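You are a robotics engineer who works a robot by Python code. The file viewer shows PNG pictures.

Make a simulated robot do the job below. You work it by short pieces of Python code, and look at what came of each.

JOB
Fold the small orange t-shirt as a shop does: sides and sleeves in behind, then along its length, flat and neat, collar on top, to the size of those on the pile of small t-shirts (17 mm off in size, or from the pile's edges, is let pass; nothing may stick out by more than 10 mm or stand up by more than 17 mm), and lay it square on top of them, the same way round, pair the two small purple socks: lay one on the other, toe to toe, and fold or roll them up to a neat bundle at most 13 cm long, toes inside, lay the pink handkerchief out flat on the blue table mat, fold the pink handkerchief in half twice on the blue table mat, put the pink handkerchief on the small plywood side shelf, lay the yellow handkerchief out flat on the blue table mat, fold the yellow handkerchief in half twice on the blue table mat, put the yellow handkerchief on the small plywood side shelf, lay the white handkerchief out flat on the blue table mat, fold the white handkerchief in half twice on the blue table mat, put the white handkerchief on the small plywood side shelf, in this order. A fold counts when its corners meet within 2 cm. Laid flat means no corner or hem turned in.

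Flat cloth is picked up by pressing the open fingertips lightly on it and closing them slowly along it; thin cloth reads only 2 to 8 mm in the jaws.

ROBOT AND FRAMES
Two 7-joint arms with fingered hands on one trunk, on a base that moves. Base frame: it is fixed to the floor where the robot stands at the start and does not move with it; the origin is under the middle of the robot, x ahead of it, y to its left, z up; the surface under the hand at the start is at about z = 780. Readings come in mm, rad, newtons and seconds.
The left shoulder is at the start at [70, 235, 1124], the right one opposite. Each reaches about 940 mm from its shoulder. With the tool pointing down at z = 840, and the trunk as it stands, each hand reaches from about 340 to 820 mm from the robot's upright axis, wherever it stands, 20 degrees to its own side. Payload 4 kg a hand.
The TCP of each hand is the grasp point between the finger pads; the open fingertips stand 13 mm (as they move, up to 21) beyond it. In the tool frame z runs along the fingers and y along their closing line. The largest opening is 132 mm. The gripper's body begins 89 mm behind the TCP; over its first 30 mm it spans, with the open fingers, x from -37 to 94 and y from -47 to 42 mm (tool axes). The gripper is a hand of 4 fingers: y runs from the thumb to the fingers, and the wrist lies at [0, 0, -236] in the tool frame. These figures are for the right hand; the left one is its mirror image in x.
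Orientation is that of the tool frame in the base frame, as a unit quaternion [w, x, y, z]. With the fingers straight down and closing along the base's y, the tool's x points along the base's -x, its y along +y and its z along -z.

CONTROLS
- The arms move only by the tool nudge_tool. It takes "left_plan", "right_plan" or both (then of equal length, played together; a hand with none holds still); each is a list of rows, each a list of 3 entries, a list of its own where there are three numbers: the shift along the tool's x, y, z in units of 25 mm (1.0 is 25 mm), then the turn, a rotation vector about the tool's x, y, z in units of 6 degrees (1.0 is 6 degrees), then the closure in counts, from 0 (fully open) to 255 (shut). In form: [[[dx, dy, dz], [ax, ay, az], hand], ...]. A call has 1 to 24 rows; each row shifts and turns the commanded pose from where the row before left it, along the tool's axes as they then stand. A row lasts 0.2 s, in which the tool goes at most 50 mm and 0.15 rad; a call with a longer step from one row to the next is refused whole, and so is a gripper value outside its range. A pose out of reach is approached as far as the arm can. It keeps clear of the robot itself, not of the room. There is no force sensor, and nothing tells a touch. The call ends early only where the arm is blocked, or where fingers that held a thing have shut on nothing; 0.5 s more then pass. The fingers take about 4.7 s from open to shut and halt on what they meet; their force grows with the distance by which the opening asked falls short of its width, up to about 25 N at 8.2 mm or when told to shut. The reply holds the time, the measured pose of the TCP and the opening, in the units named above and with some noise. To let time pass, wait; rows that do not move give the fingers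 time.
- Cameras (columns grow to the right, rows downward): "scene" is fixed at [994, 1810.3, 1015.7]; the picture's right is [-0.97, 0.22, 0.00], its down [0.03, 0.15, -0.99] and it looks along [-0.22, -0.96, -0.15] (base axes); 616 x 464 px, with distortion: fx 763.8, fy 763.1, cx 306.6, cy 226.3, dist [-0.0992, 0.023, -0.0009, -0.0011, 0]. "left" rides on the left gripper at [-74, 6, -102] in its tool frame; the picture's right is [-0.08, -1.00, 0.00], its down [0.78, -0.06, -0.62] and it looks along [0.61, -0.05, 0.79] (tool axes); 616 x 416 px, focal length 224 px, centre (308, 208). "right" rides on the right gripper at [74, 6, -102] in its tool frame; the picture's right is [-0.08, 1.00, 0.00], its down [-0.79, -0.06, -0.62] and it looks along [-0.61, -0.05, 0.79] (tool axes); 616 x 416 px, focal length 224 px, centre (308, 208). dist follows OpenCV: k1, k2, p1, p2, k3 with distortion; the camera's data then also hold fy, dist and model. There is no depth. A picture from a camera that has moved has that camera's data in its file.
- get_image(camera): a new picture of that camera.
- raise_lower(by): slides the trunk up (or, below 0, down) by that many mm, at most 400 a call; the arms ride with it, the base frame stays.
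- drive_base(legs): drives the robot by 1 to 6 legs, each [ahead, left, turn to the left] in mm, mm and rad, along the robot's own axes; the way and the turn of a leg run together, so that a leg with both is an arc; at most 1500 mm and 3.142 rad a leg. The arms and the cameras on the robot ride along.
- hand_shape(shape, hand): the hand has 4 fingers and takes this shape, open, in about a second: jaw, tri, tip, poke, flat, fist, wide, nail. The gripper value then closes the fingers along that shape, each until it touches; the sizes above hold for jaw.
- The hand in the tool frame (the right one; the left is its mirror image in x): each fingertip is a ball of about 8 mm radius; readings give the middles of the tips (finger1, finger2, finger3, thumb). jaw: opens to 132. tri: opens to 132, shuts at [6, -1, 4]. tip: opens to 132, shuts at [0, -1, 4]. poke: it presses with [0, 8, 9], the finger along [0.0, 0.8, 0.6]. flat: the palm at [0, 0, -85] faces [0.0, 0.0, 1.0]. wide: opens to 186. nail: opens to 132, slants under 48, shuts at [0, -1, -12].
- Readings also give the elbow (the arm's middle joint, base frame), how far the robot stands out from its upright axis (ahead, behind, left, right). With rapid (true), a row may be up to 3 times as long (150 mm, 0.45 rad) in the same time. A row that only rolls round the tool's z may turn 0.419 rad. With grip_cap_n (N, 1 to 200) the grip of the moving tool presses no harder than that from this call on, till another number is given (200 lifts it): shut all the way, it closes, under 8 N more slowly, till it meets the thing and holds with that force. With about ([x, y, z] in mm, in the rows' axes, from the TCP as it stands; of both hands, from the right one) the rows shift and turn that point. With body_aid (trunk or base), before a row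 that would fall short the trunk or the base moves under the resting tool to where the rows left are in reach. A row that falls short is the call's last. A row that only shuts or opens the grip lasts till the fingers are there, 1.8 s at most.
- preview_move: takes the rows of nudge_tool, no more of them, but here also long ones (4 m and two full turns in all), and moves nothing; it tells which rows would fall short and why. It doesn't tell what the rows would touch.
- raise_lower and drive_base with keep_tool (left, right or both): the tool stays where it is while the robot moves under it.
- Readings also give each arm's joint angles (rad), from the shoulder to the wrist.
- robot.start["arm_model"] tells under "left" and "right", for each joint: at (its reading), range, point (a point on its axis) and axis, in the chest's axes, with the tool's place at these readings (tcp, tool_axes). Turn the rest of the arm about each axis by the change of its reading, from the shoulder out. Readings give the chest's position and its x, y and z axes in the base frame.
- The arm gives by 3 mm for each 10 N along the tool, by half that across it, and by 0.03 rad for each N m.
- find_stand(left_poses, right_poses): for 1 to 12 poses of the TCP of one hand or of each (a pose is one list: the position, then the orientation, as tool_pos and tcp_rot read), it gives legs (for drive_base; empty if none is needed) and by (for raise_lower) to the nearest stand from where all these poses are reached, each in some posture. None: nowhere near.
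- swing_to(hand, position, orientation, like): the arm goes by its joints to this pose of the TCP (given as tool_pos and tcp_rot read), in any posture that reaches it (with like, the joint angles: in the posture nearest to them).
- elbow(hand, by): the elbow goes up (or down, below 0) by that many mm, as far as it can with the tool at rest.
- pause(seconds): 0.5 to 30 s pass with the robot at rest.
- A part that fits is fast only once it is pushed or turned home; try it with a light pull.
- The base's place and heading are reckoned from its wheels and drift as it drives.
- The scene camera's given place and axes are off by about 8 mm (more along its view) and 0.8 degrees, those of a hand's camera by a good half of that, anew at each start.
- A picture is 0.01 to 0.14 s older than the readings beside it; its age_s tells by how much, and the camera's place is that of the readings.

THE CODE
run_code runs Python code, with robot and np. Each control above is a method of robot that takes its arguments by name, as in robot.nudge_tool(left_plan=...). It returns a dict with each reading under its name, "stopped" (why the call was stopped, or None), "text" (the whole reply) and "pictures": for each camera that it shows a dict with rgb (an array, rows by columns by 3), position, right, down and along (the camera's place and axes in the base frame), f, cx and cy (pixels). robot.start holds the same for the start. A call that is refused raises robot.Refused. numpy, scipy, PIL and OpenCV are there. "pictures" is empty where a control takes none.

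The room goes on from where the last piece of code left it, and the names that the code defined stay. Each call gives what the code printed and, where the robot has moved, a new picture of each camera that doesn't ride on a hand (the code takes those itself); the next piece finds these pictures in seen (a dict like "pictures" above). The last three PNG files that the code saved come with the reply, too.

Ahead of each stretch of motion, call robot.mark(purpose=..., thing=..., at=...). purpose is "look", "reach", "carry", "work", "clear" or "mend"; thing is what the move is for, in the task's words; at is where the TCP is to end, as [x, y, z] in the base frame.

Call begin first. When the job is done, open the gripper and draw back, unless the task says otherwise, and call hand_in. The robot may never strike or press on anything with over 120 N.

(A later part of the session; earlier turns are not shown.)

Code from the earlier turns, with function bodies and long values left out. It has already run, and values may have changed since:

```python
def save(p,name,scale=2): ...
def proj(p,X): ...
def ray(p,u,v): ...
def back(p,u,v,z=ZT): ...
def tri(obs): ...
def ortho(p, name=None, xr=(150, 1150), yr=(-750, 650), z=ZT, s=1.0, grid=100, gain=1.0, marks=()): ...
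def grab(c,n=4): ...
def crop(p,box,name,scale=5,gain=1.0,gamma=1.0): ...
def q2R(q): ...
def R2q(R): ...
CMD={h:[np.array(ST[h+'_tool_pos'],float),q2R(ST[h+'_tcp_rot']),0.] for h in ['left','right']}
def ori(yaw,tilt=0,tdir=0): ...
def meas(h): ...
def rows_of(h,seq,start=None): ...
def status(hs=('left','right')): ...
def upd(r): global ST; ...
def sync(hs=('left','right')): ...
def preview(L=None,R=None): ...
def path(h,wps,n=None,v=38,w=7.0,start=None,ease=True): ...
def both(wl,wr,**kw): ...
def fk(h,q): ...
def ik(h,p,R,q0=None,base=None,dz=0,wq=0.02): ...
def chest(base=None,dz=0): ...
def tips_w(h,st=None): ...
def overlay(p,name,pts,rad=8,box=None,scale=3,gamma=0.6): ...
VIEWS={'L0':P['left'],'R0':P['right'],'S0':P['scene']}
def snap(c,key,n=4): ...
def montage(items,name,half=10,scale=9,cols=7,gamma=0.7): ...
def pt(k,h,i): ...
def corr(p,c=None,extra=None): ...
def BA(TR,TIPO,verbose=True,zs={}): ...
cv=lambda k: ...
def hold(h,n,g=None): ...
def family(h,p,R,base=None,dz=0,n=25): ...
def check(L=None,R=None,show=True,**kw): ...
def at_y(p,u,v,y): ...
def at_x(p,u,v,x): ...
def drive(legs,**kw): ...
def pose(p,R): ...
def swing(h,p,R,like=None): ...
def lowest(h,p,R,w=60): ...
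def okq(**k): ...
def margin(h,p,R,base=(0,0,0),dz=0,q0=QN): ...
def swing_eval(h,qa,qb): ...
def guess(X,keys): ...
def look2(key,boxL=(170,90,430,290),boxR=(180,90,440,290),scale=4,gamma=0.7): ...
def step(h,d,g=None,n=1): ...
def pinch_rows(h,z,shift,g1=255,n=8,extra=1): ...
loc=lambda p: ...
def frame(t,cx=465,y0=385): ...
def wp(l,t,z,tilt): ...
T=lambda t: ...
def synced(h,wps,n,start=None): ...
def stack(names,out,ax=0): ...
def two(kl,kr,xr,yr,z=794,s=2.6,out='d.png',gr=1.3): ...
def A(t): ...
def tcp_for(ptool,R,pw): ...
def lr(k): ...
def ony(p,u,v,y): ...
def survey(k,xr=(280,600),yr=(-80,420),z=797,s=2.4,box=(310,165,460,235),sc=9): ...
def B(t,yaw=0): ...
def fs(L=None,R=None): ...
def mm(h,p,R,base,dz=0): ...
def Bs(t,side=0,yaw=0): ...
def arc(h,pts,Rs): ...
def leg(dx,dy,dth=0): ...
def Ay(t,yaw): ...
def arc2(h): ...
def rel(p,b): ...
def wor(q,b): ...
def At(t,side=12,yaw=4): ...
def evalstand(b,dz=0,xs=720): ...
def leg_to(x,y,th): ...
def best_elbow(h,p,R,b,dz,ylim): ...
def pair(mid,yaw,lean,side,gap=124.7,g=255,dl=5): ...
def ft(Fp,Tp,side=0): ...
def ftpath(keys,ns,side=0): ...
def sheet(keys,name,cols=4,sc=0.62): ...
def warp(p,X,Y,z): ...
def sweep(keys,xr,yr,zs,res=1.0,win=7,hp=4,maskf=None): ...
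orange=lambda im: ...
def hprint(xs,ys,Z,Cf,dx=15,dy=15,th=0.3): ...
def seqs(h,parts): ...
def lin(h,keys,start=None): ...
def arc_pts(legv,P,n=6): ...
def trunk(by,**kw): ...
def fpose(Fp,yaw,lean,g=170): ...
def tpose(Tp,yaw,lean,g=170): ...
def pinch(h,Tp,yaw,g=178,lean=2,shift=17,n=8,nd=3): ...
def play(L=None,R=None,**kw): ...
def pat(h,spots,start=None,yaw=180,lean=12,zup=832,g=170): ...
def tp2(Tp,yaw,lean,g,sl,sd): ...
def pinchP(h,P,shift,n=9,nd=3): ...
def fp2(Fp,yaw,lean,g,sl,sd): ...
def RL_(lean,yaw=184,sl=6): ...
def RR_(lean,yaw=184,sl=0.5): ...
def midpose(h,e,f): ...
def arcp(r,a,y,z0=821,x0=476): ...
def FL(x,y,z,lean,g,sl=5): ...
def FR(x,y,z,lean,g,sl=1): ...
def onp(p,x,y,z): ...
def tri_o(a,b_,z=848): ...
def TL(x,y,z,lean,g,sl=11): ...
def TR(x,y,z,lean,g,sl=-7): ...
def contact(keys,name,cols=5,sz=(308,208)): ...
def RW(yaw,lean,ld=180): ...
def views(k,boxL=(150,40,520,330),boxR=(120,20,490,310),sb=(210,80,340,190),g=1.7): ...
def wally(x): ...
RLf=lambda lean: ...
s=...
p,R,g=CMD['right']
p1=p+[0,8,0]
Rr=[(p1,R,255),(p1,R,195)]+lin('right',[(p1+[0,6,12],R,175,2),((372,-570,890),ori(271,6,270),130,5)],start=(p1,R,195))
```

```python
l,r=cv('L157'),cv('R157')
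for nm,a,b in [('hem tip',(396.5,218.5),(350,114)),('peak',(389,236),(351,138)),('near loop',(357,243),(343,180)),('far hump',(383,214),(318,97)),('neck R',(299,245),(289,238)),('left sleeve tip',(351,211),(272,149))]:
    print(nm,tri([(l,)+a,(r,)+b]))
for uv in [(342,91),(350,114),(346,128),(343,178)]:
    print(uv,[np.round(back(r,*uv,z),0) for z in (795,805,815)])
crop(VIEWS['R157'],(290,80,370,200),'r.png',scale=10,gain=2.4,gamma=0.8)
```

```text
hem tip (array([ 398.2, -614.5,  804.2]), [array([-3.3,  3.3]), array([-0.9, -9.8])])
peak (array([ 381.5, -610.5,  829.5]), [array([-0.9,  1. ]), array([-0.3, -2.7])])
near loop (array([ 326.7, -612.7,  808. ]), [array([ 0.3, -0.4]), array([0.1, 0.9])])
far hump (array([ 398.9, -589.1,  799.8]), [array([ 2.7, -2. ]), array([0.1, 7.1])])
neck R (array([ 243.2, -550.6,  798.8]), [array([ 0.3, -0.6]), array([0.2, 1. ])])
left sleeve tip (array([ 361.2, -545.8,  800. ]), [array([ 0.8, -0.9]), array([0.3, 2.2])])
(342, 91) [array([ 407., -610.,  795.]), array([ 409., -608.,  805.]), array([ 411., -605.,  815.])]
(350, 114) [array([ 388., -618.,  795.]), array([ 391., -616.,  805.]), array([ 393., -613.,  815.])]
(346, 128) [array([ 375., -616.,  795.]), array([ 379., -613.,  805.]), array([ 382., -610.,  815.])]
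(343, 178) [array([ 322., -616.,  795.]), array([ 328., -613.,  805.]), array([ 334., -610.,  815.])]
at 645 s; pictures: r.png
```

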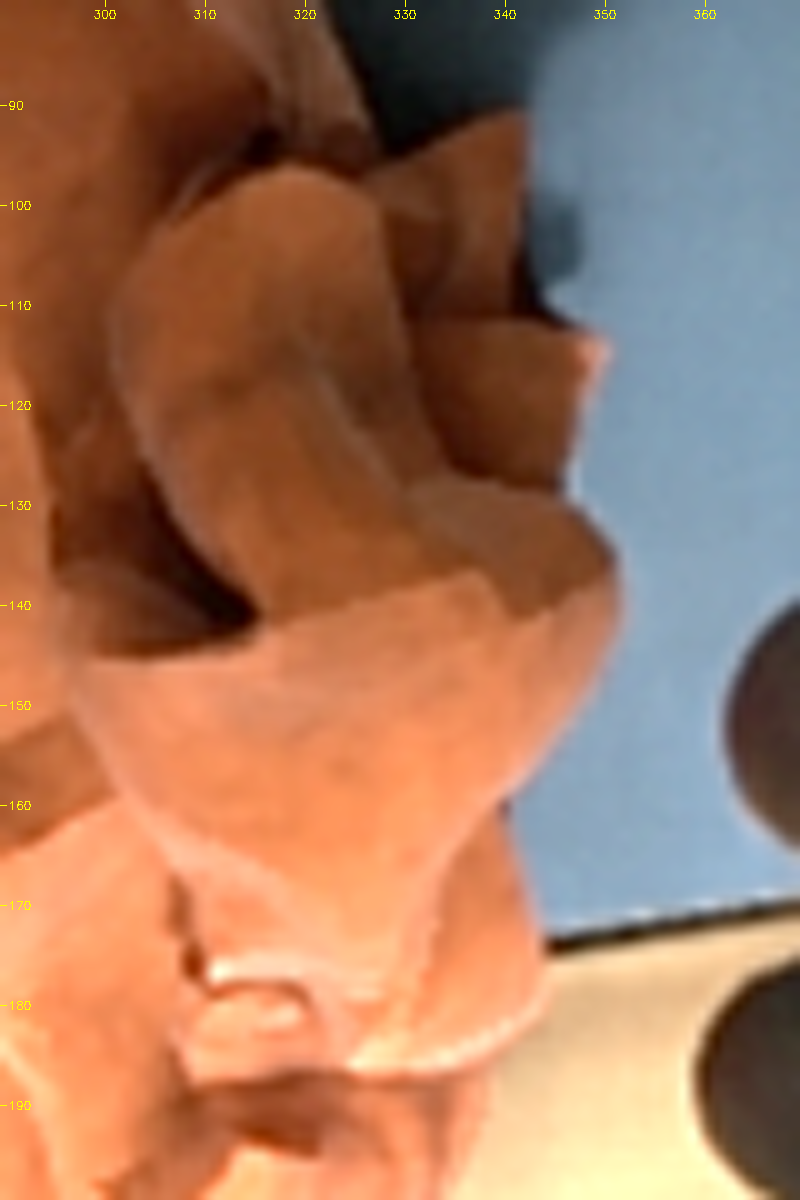

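```python
robot.mark(purpose='reach',thing='orange t-shirt',at=[397,-602,803])
P=tpose((397,-589,799),271,0,195); print(P[0])
Pu=(P[0]+[0,0,42],P[1],195)
s=path('right',[Pu,P],n=8)
e=tpose((397,-592,799),271,0,255)
s+=lin('right',[(e[0],e[1],255,7),(e[0],e[1],255,1)],start=s[-1])
if check(R=s,show=False):
    play(R=s)
views('158'); lr('158')
```

```text
[ 397.4 -614.2  802.8]
right pos [ 397.5 -600.8  805. ] err [0.3 0.9 2.2] rot err deg [-0.3 -0.   0.1] w 0.0 g 255.0 
   q [1.644, 0.363, -2.22, 1.208, -0.993, 0.267, -2.906] elbow [135.0, -569.0, 1256.0] 
   tips [[23.6, 2.7, 5.0], [0.0, 5.6, 6.3], [-22.8, 5.0, 6.1], [-0.4, -7.2, 3.9]]
t 648.4 base [10.3, -56.7, -0.643] chest [27.9, -58.4, 1252.0] stopped None
at 649 s; pictures: scene, r.png, s.png, lr.png
```

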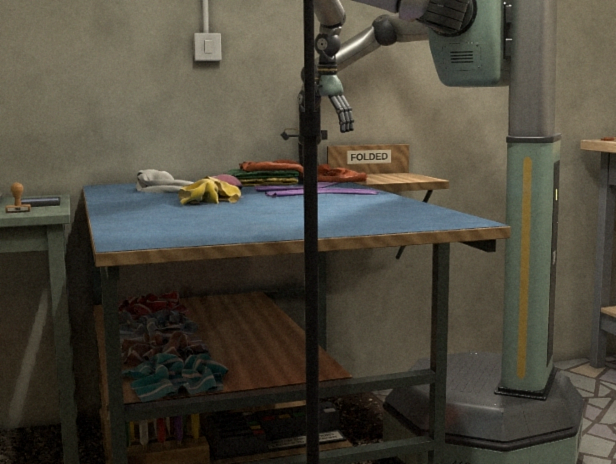

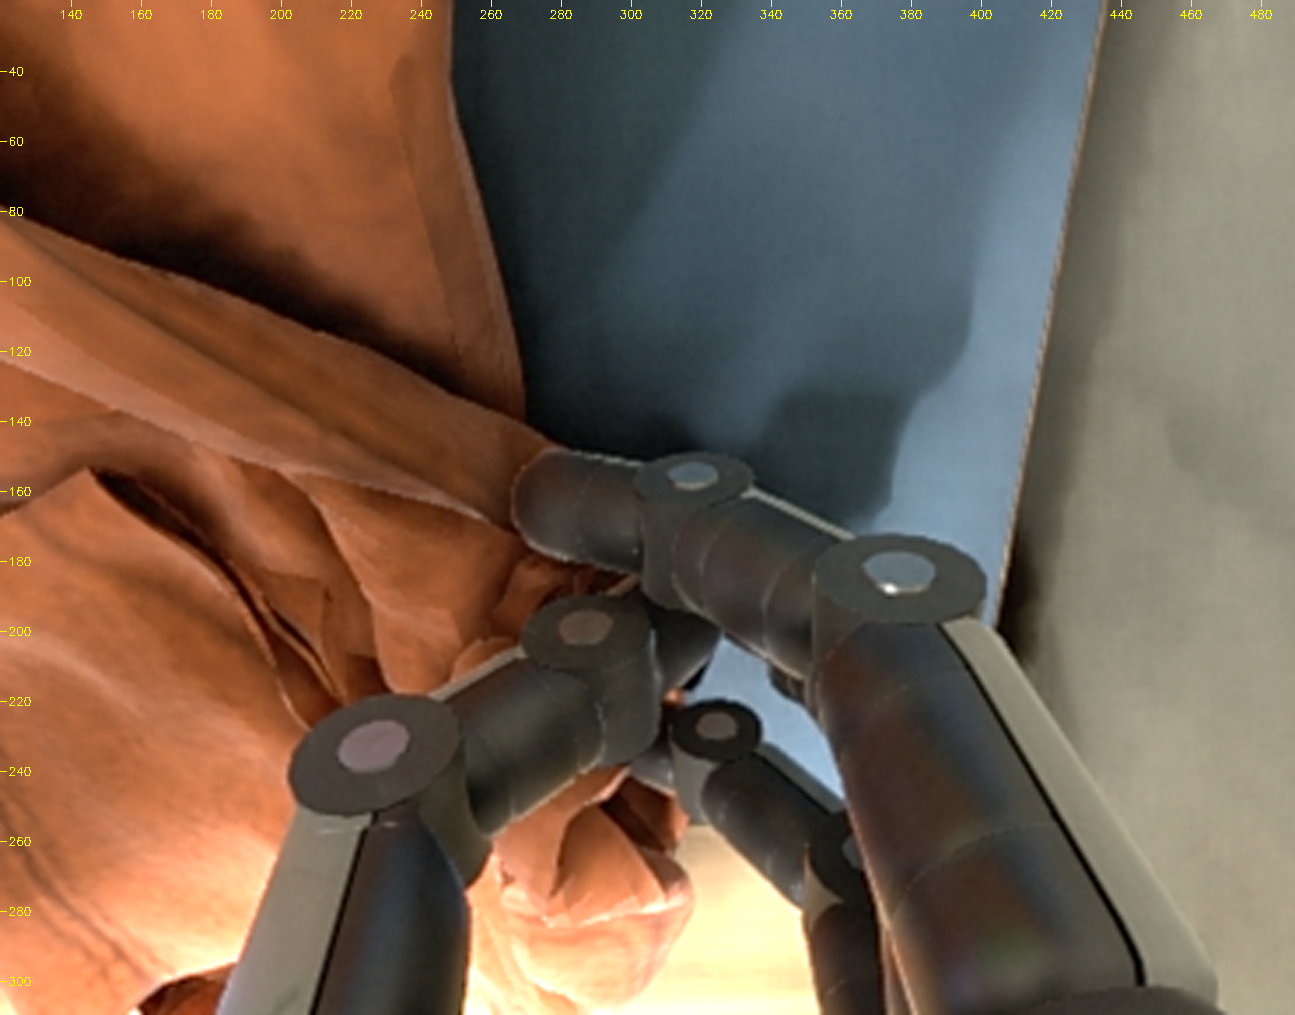

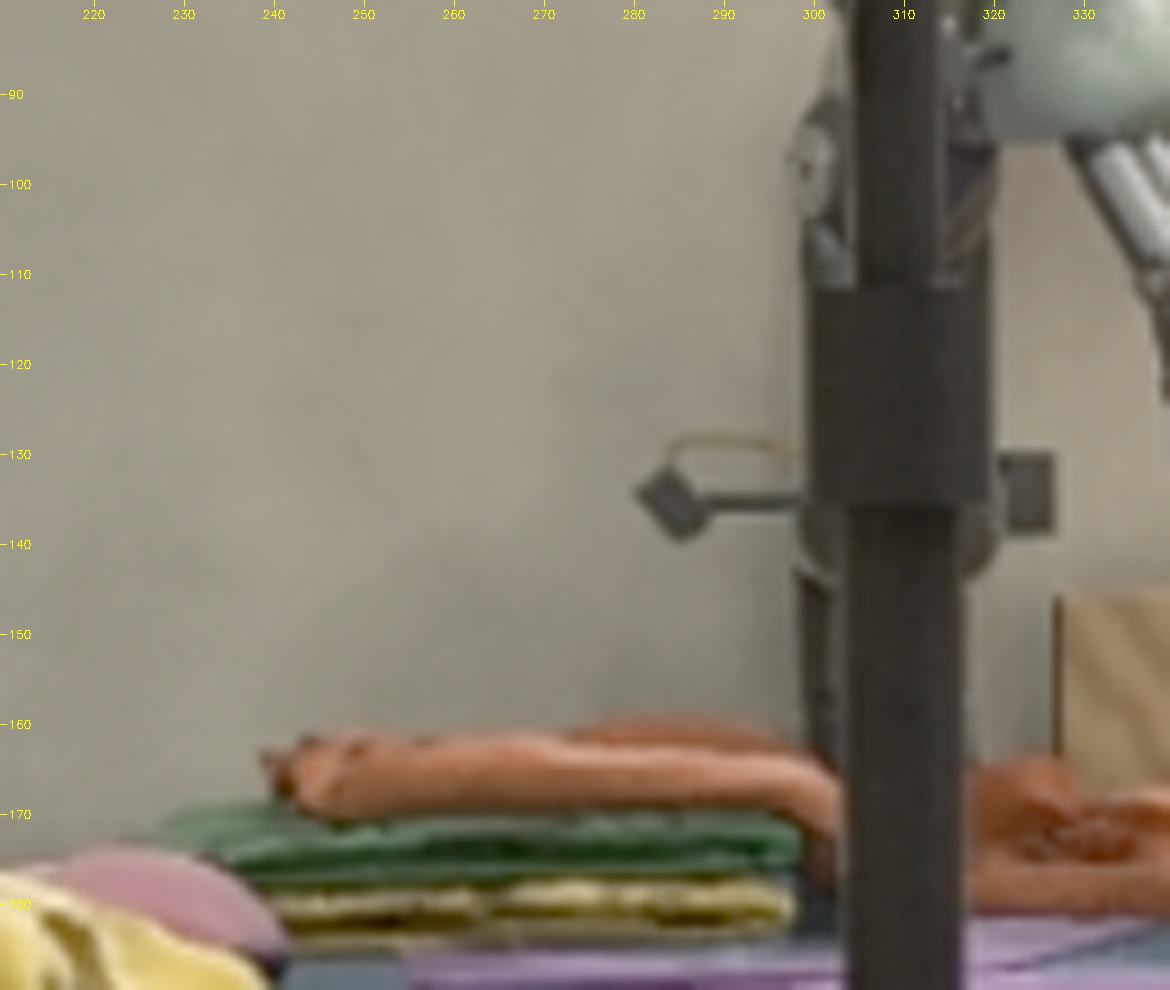

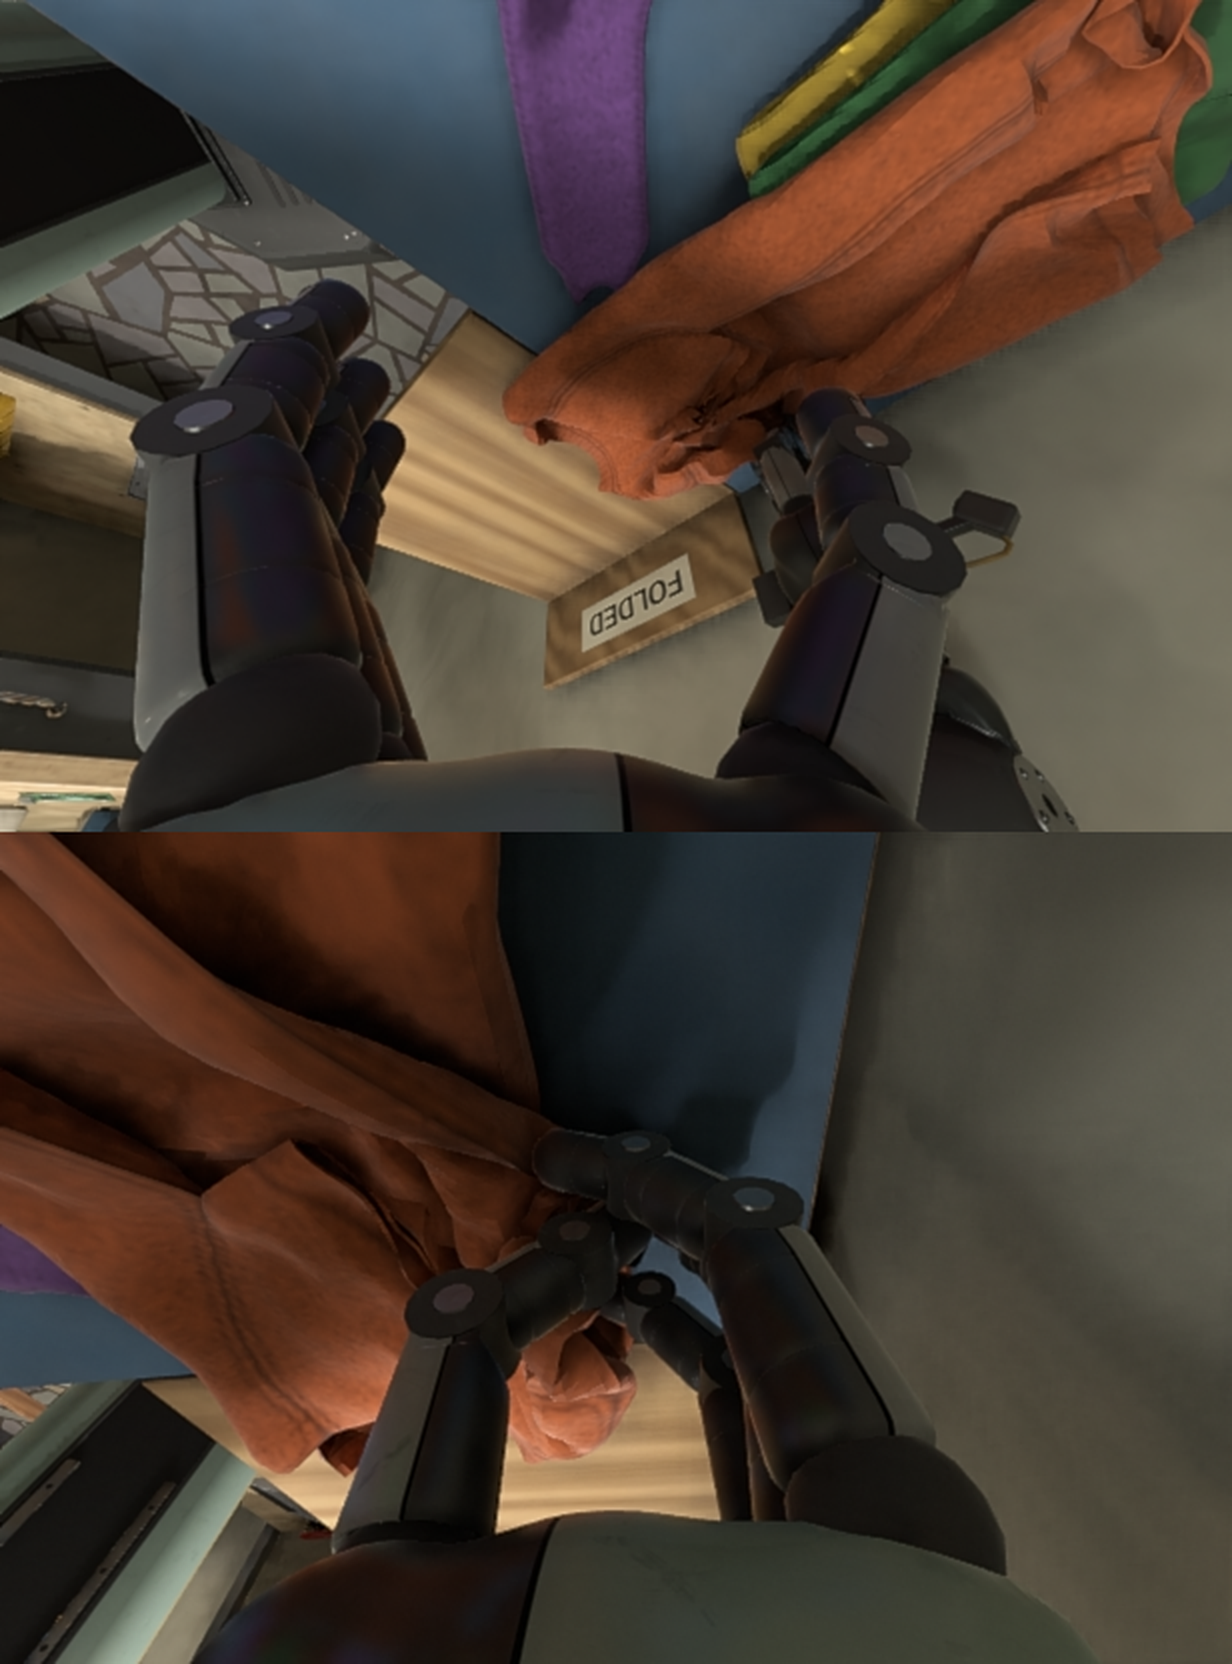

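```python
robot.mark(purpose='work',thing='orange t-shirt',at=[390,-575,868])
s=path('right',[((395,-598,835),ori(271,0,270),255),((390,-575,868),ori(271,0,270),255)],n=6)
if check(R=s,show=False):
    play(R=s)
views('159'); lr('159')
```

```text
right pos [ 390.2 -574.4  868.9] err [0.2 0.6 0.9] rot err deg [-0.3 -0.1  0.1] w 0.0 g 255 
   q [1.775, 0.422, -2.164, 1.41, -1.086, 0.25, -2.813] elbow [115.9, -578.0, 1298.8] 
   tips [[23.4, 1.8, 4.8], [0.2, 8.1, 7.0], [-22.7, 3.6, 5.0], [0.1, -4.7, 4.2]]
t 650.9 base [10.3, -56.7, -0.643] chest [28.1, -58.7, 1251.9] stopped None
at 652 s; pictures: scene, r.png, s.png, lr.png
```

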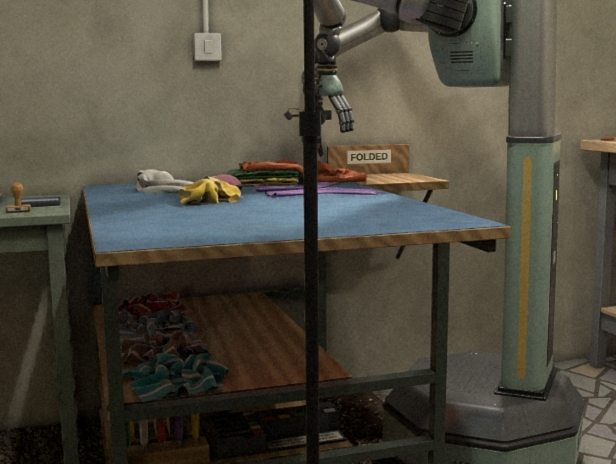

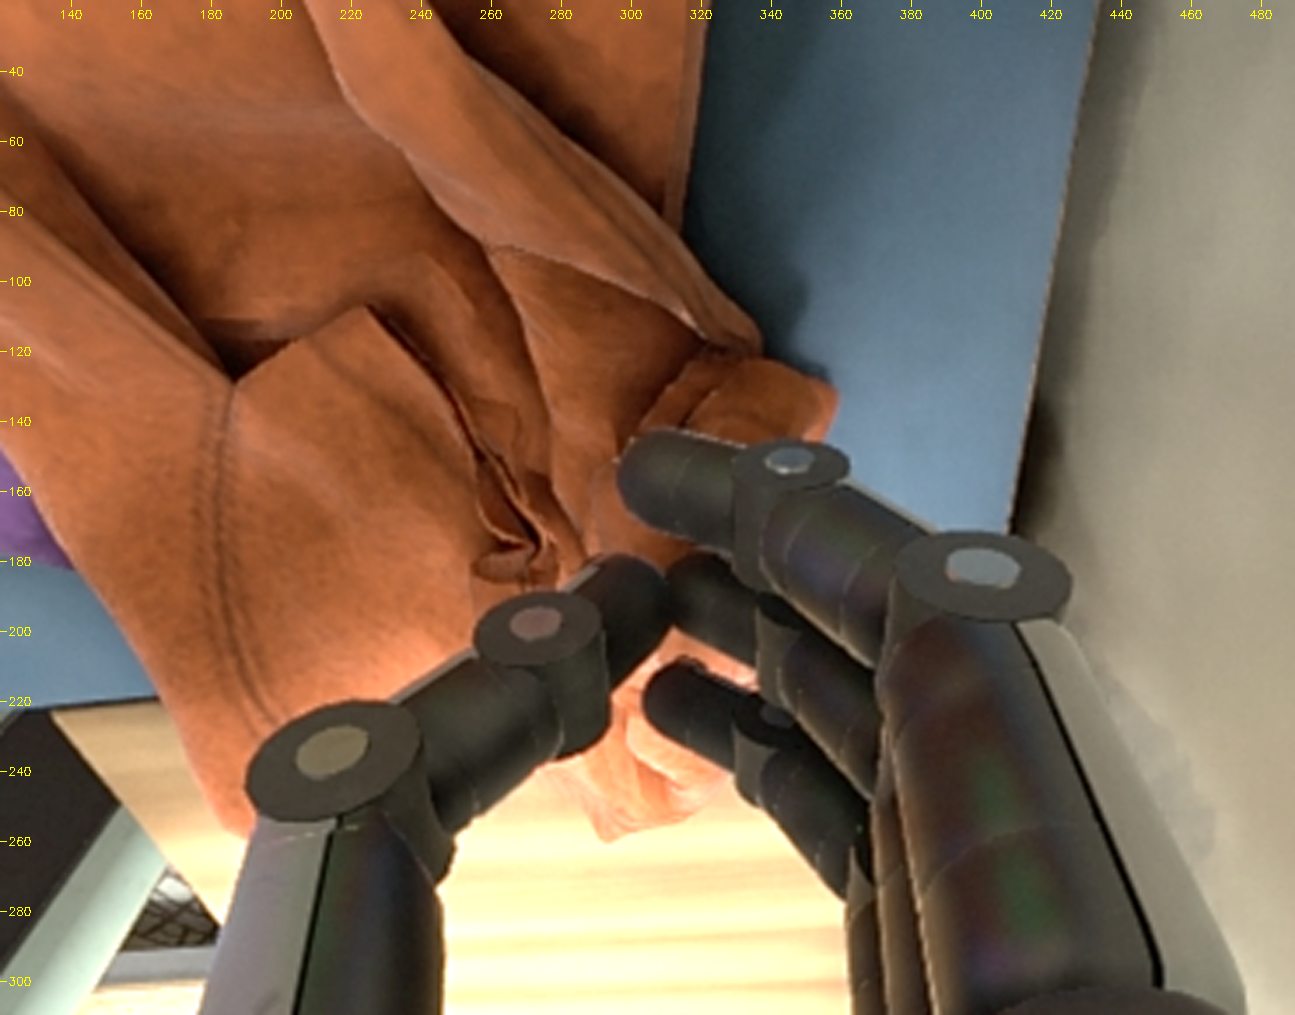

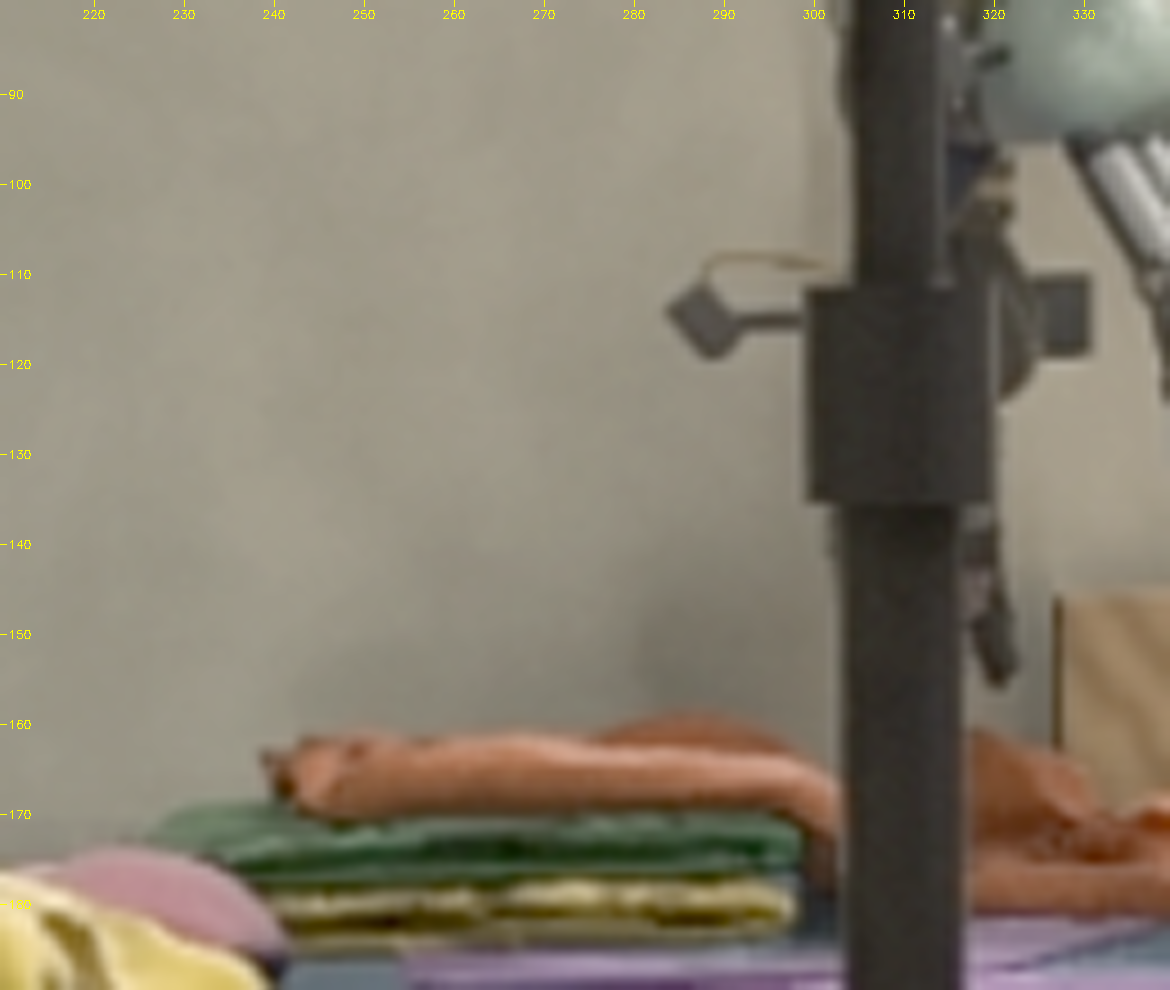

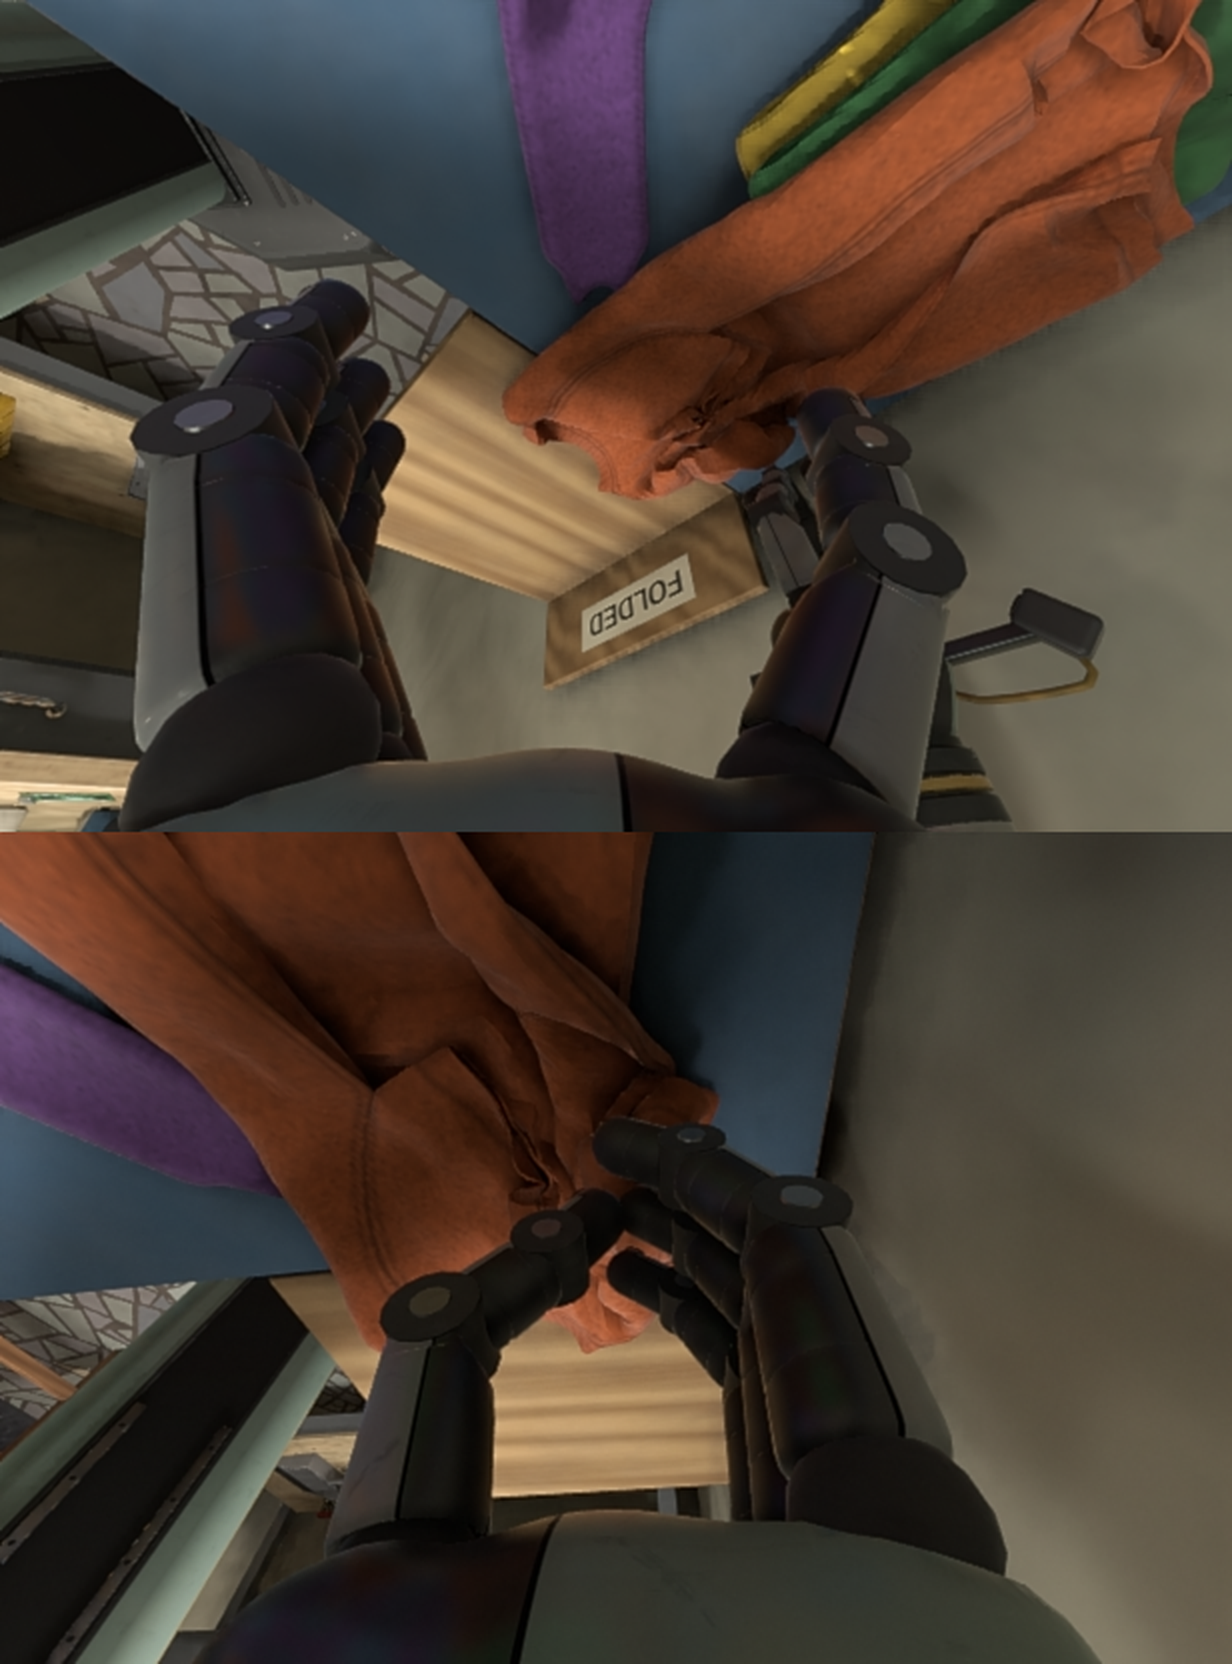

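```python
robot.mark(purpose='mend',thing='orange t-shirt',at=[378,-585,885])
s=lin('right',[((378,-585,885),ori(271,4,270),110,4)])
play(R=s+[s[-1]])
views('160'); two('L160','R160',(200,560),(-680,-380),z=808,s=2.6)
crop(VIEWS['R160'],(200,50,400,250),'r.png',scale=6,gain=2.4,gamma=0.8)
crop(VIEWS['L160'],(290,150,420,270),'l.png',scale=9,gain=2.0,gamma=0.8)
```

```text
right pos [ 378.2 -584.1  886.2] err [0.2 0.9 1.2] rot err deg [-0.  -0.   0.3] w 38.1 g 110.0 
   q [1.824, 0.452, -2.171, 1.491, -1.117, 0.194, -2.784] elbow [104.8, -581.9, 1314.1] 
   tips [[22.2, 26.7, 4.8], [0.0, 27.4, 5.3], [-22.9, 26.6, 4.5], [0.6, -29.0, 3.9]]
t 653.0 base [10.3, -56.7, -0.643] chest [28.1, -58.8, 1251.9] stopped None
at 654 s; pictures: scene, d.png, r.png, l.png
```

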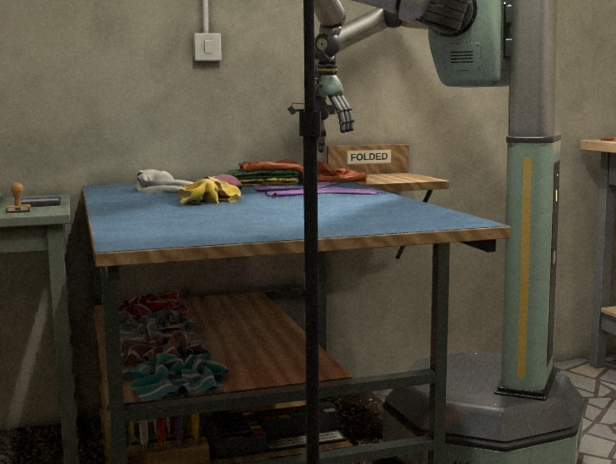

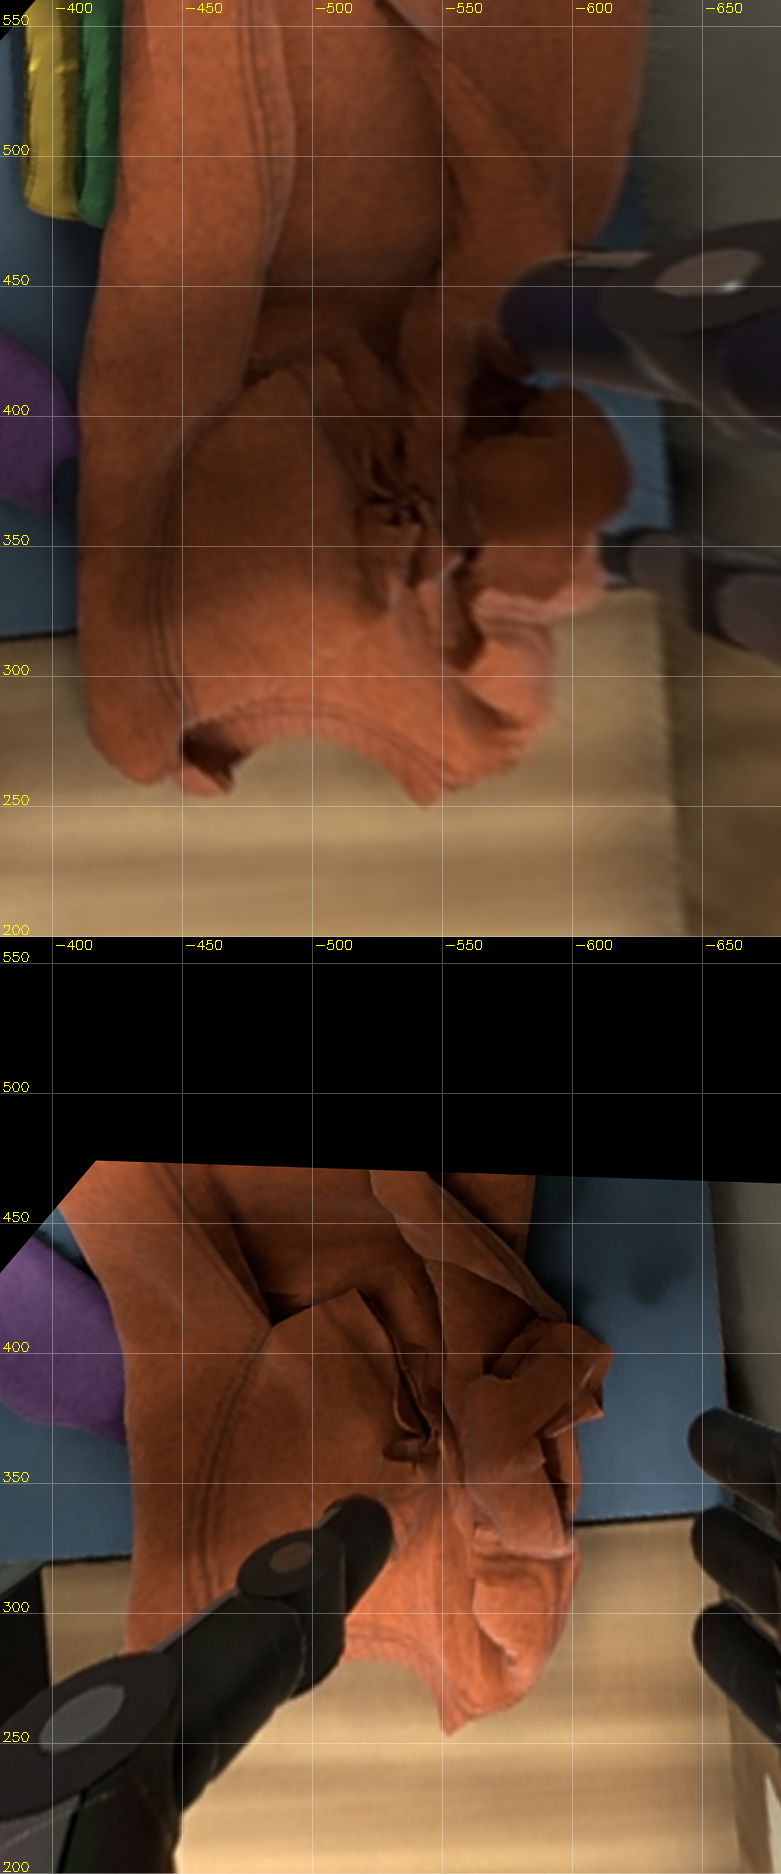

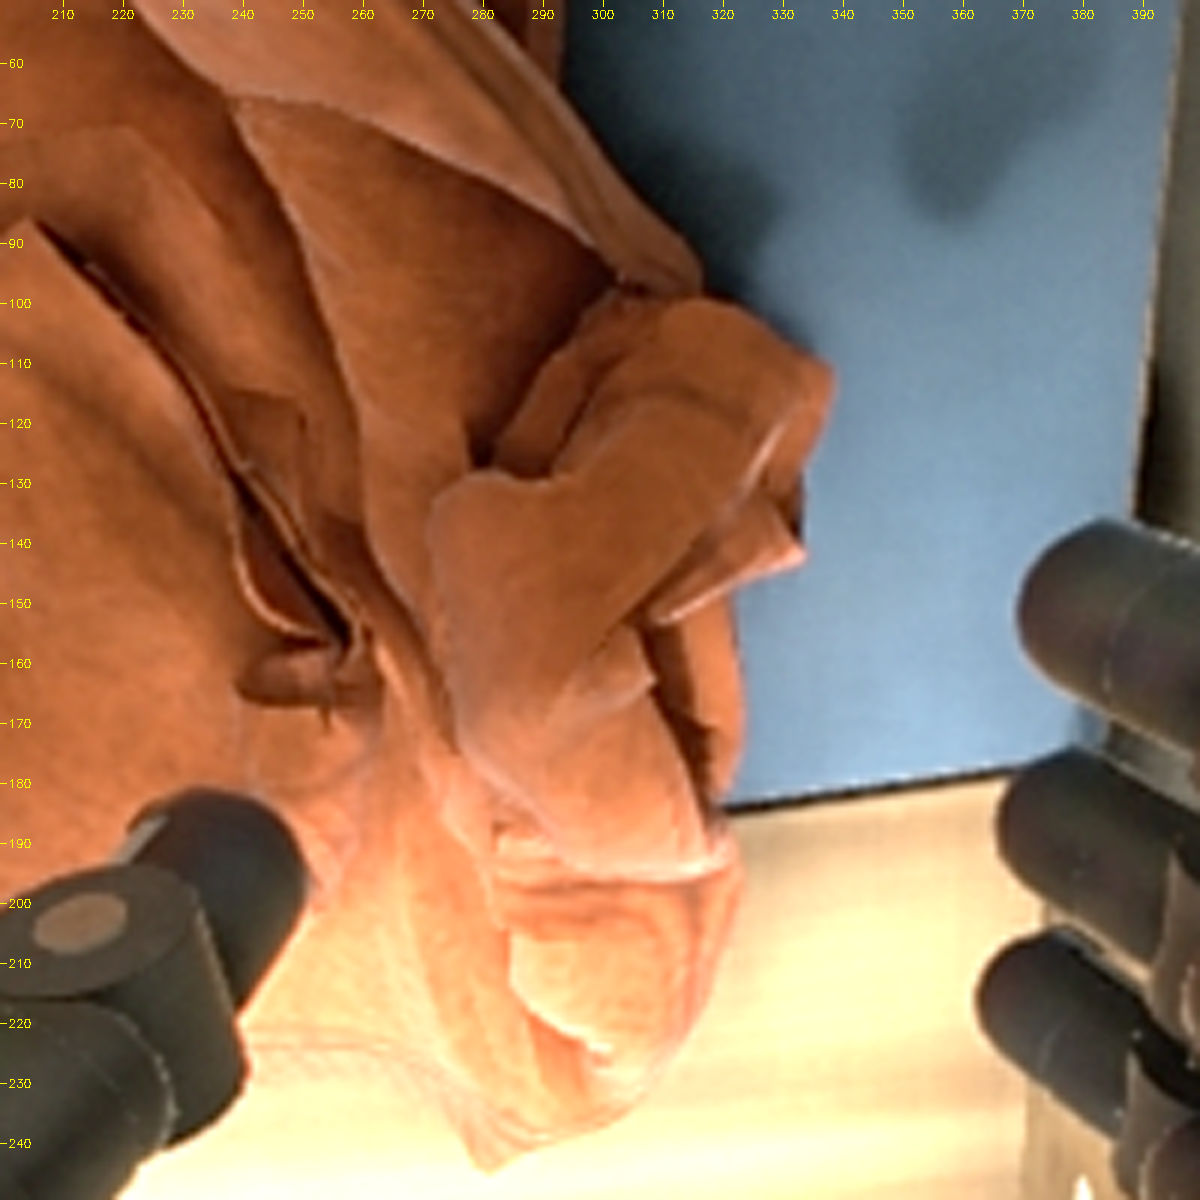

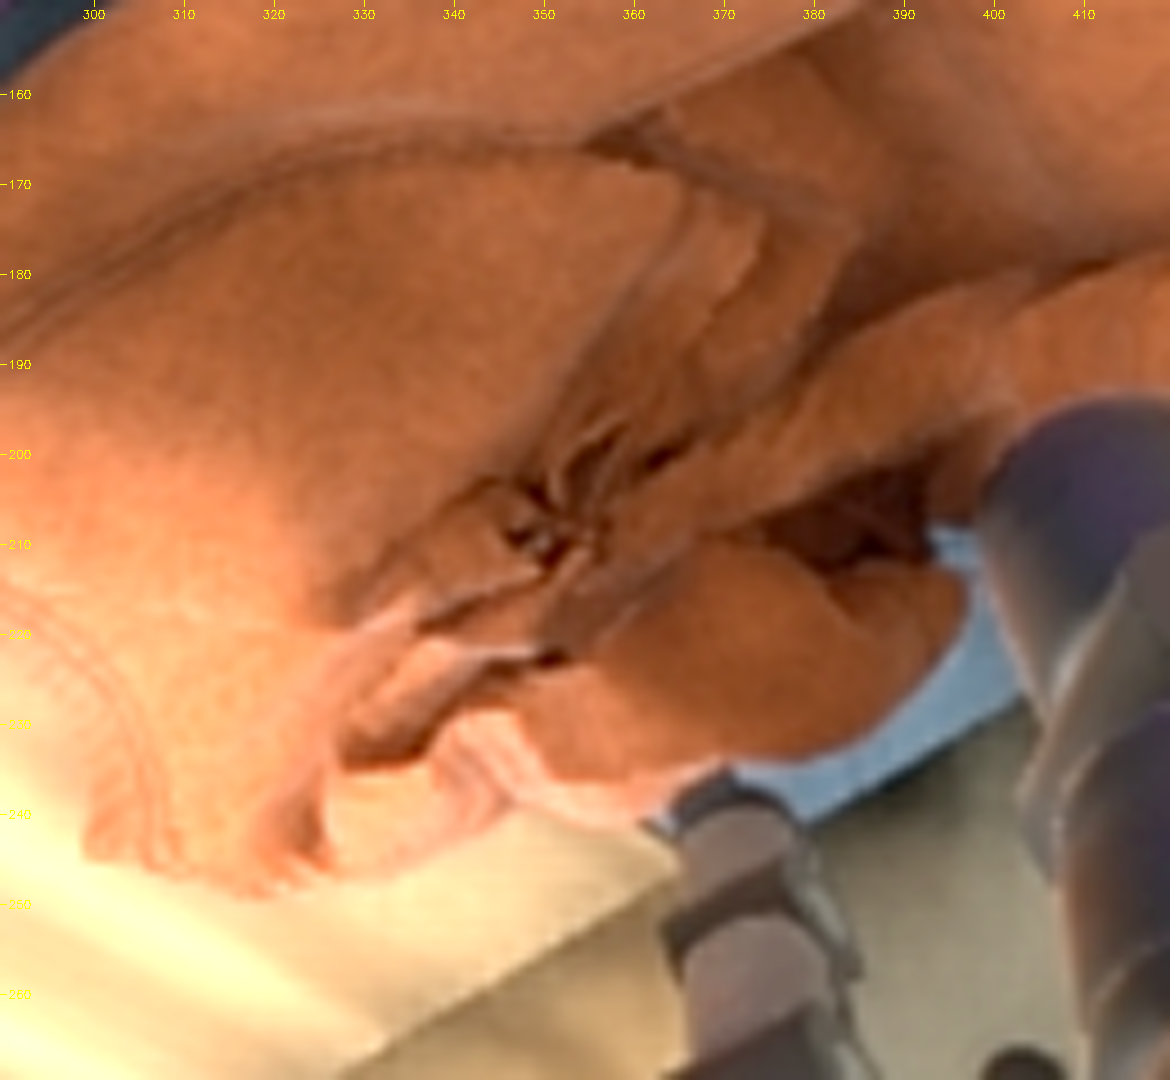

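```python
l,r=cv('L160'),cv('R160')
for nm,a,b in [('far corner',(396,214),(338,112)),('inner',(368,209),(274,131)),('near corner',(360,241),(318,194))]:
    print(nm,tri([(l,)+a,(r,)+b]))
robot.mark(purpose='reach',thing='orange t-shirt',at=[380,-585,816])
P=tpose((380,-572,813),271,0,170); print(P[0])
Pu=(P[0]+[0,0,35],P[1],170)
s=path('right',[Pu,P],n=6)
e=tpose((380,-576,813),271,0,255)
s+=lin('right',[(e[0],e[1],255,9),(e[0],e[1],255,1)],start=s[-1])
s+=path('right',[((378,-583,845),ori(271,2,270),255),((374,-580,880),ori(271,6,270),255)],n=6,start=s[-1])
if check(R=s,show=False):
    play(R=s)
views('161'); lr('161')
```

```text
far corner (array([ 402.7, -617. ,  792.1]), [array([-2.3,  2.3]), array([-0.6, -6.8])])
inner (array([ 384.2, -561.4,  800.1]), [array([ 1.2, -1.2]), array([0.5, 3.1])])
near corner (array([ 337.5, -595.6,  823.5]), [array([-0.8,  1.4]), array([-0.6, -2.9])])
[ 380.6 -603.7  816.8]
right pos [ 373.7 -579.7  881.1] err [-0.3  0.3  1.1] rot err deg [0.  0.1 0.3] w 0.0 g 255 
   q [1.817, 0.45, -2.168, 1.527, -1.127, 0.145, -2.751] elbow [105.9, -581.9, 1312.0] 
   tips [[23.4, -5.0, 0.4], [-0.2, 14.8, 6.8], [-22.9, -4.0, 0.1], [0.2, 0.3, -0.8]]
t 658.5 base [10.3, -56.7, -0.643] chest [27.9, -58.8, 1251.9] stopped None
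at 659 s; pictures: scene, r.png, s.png, lr.png
```

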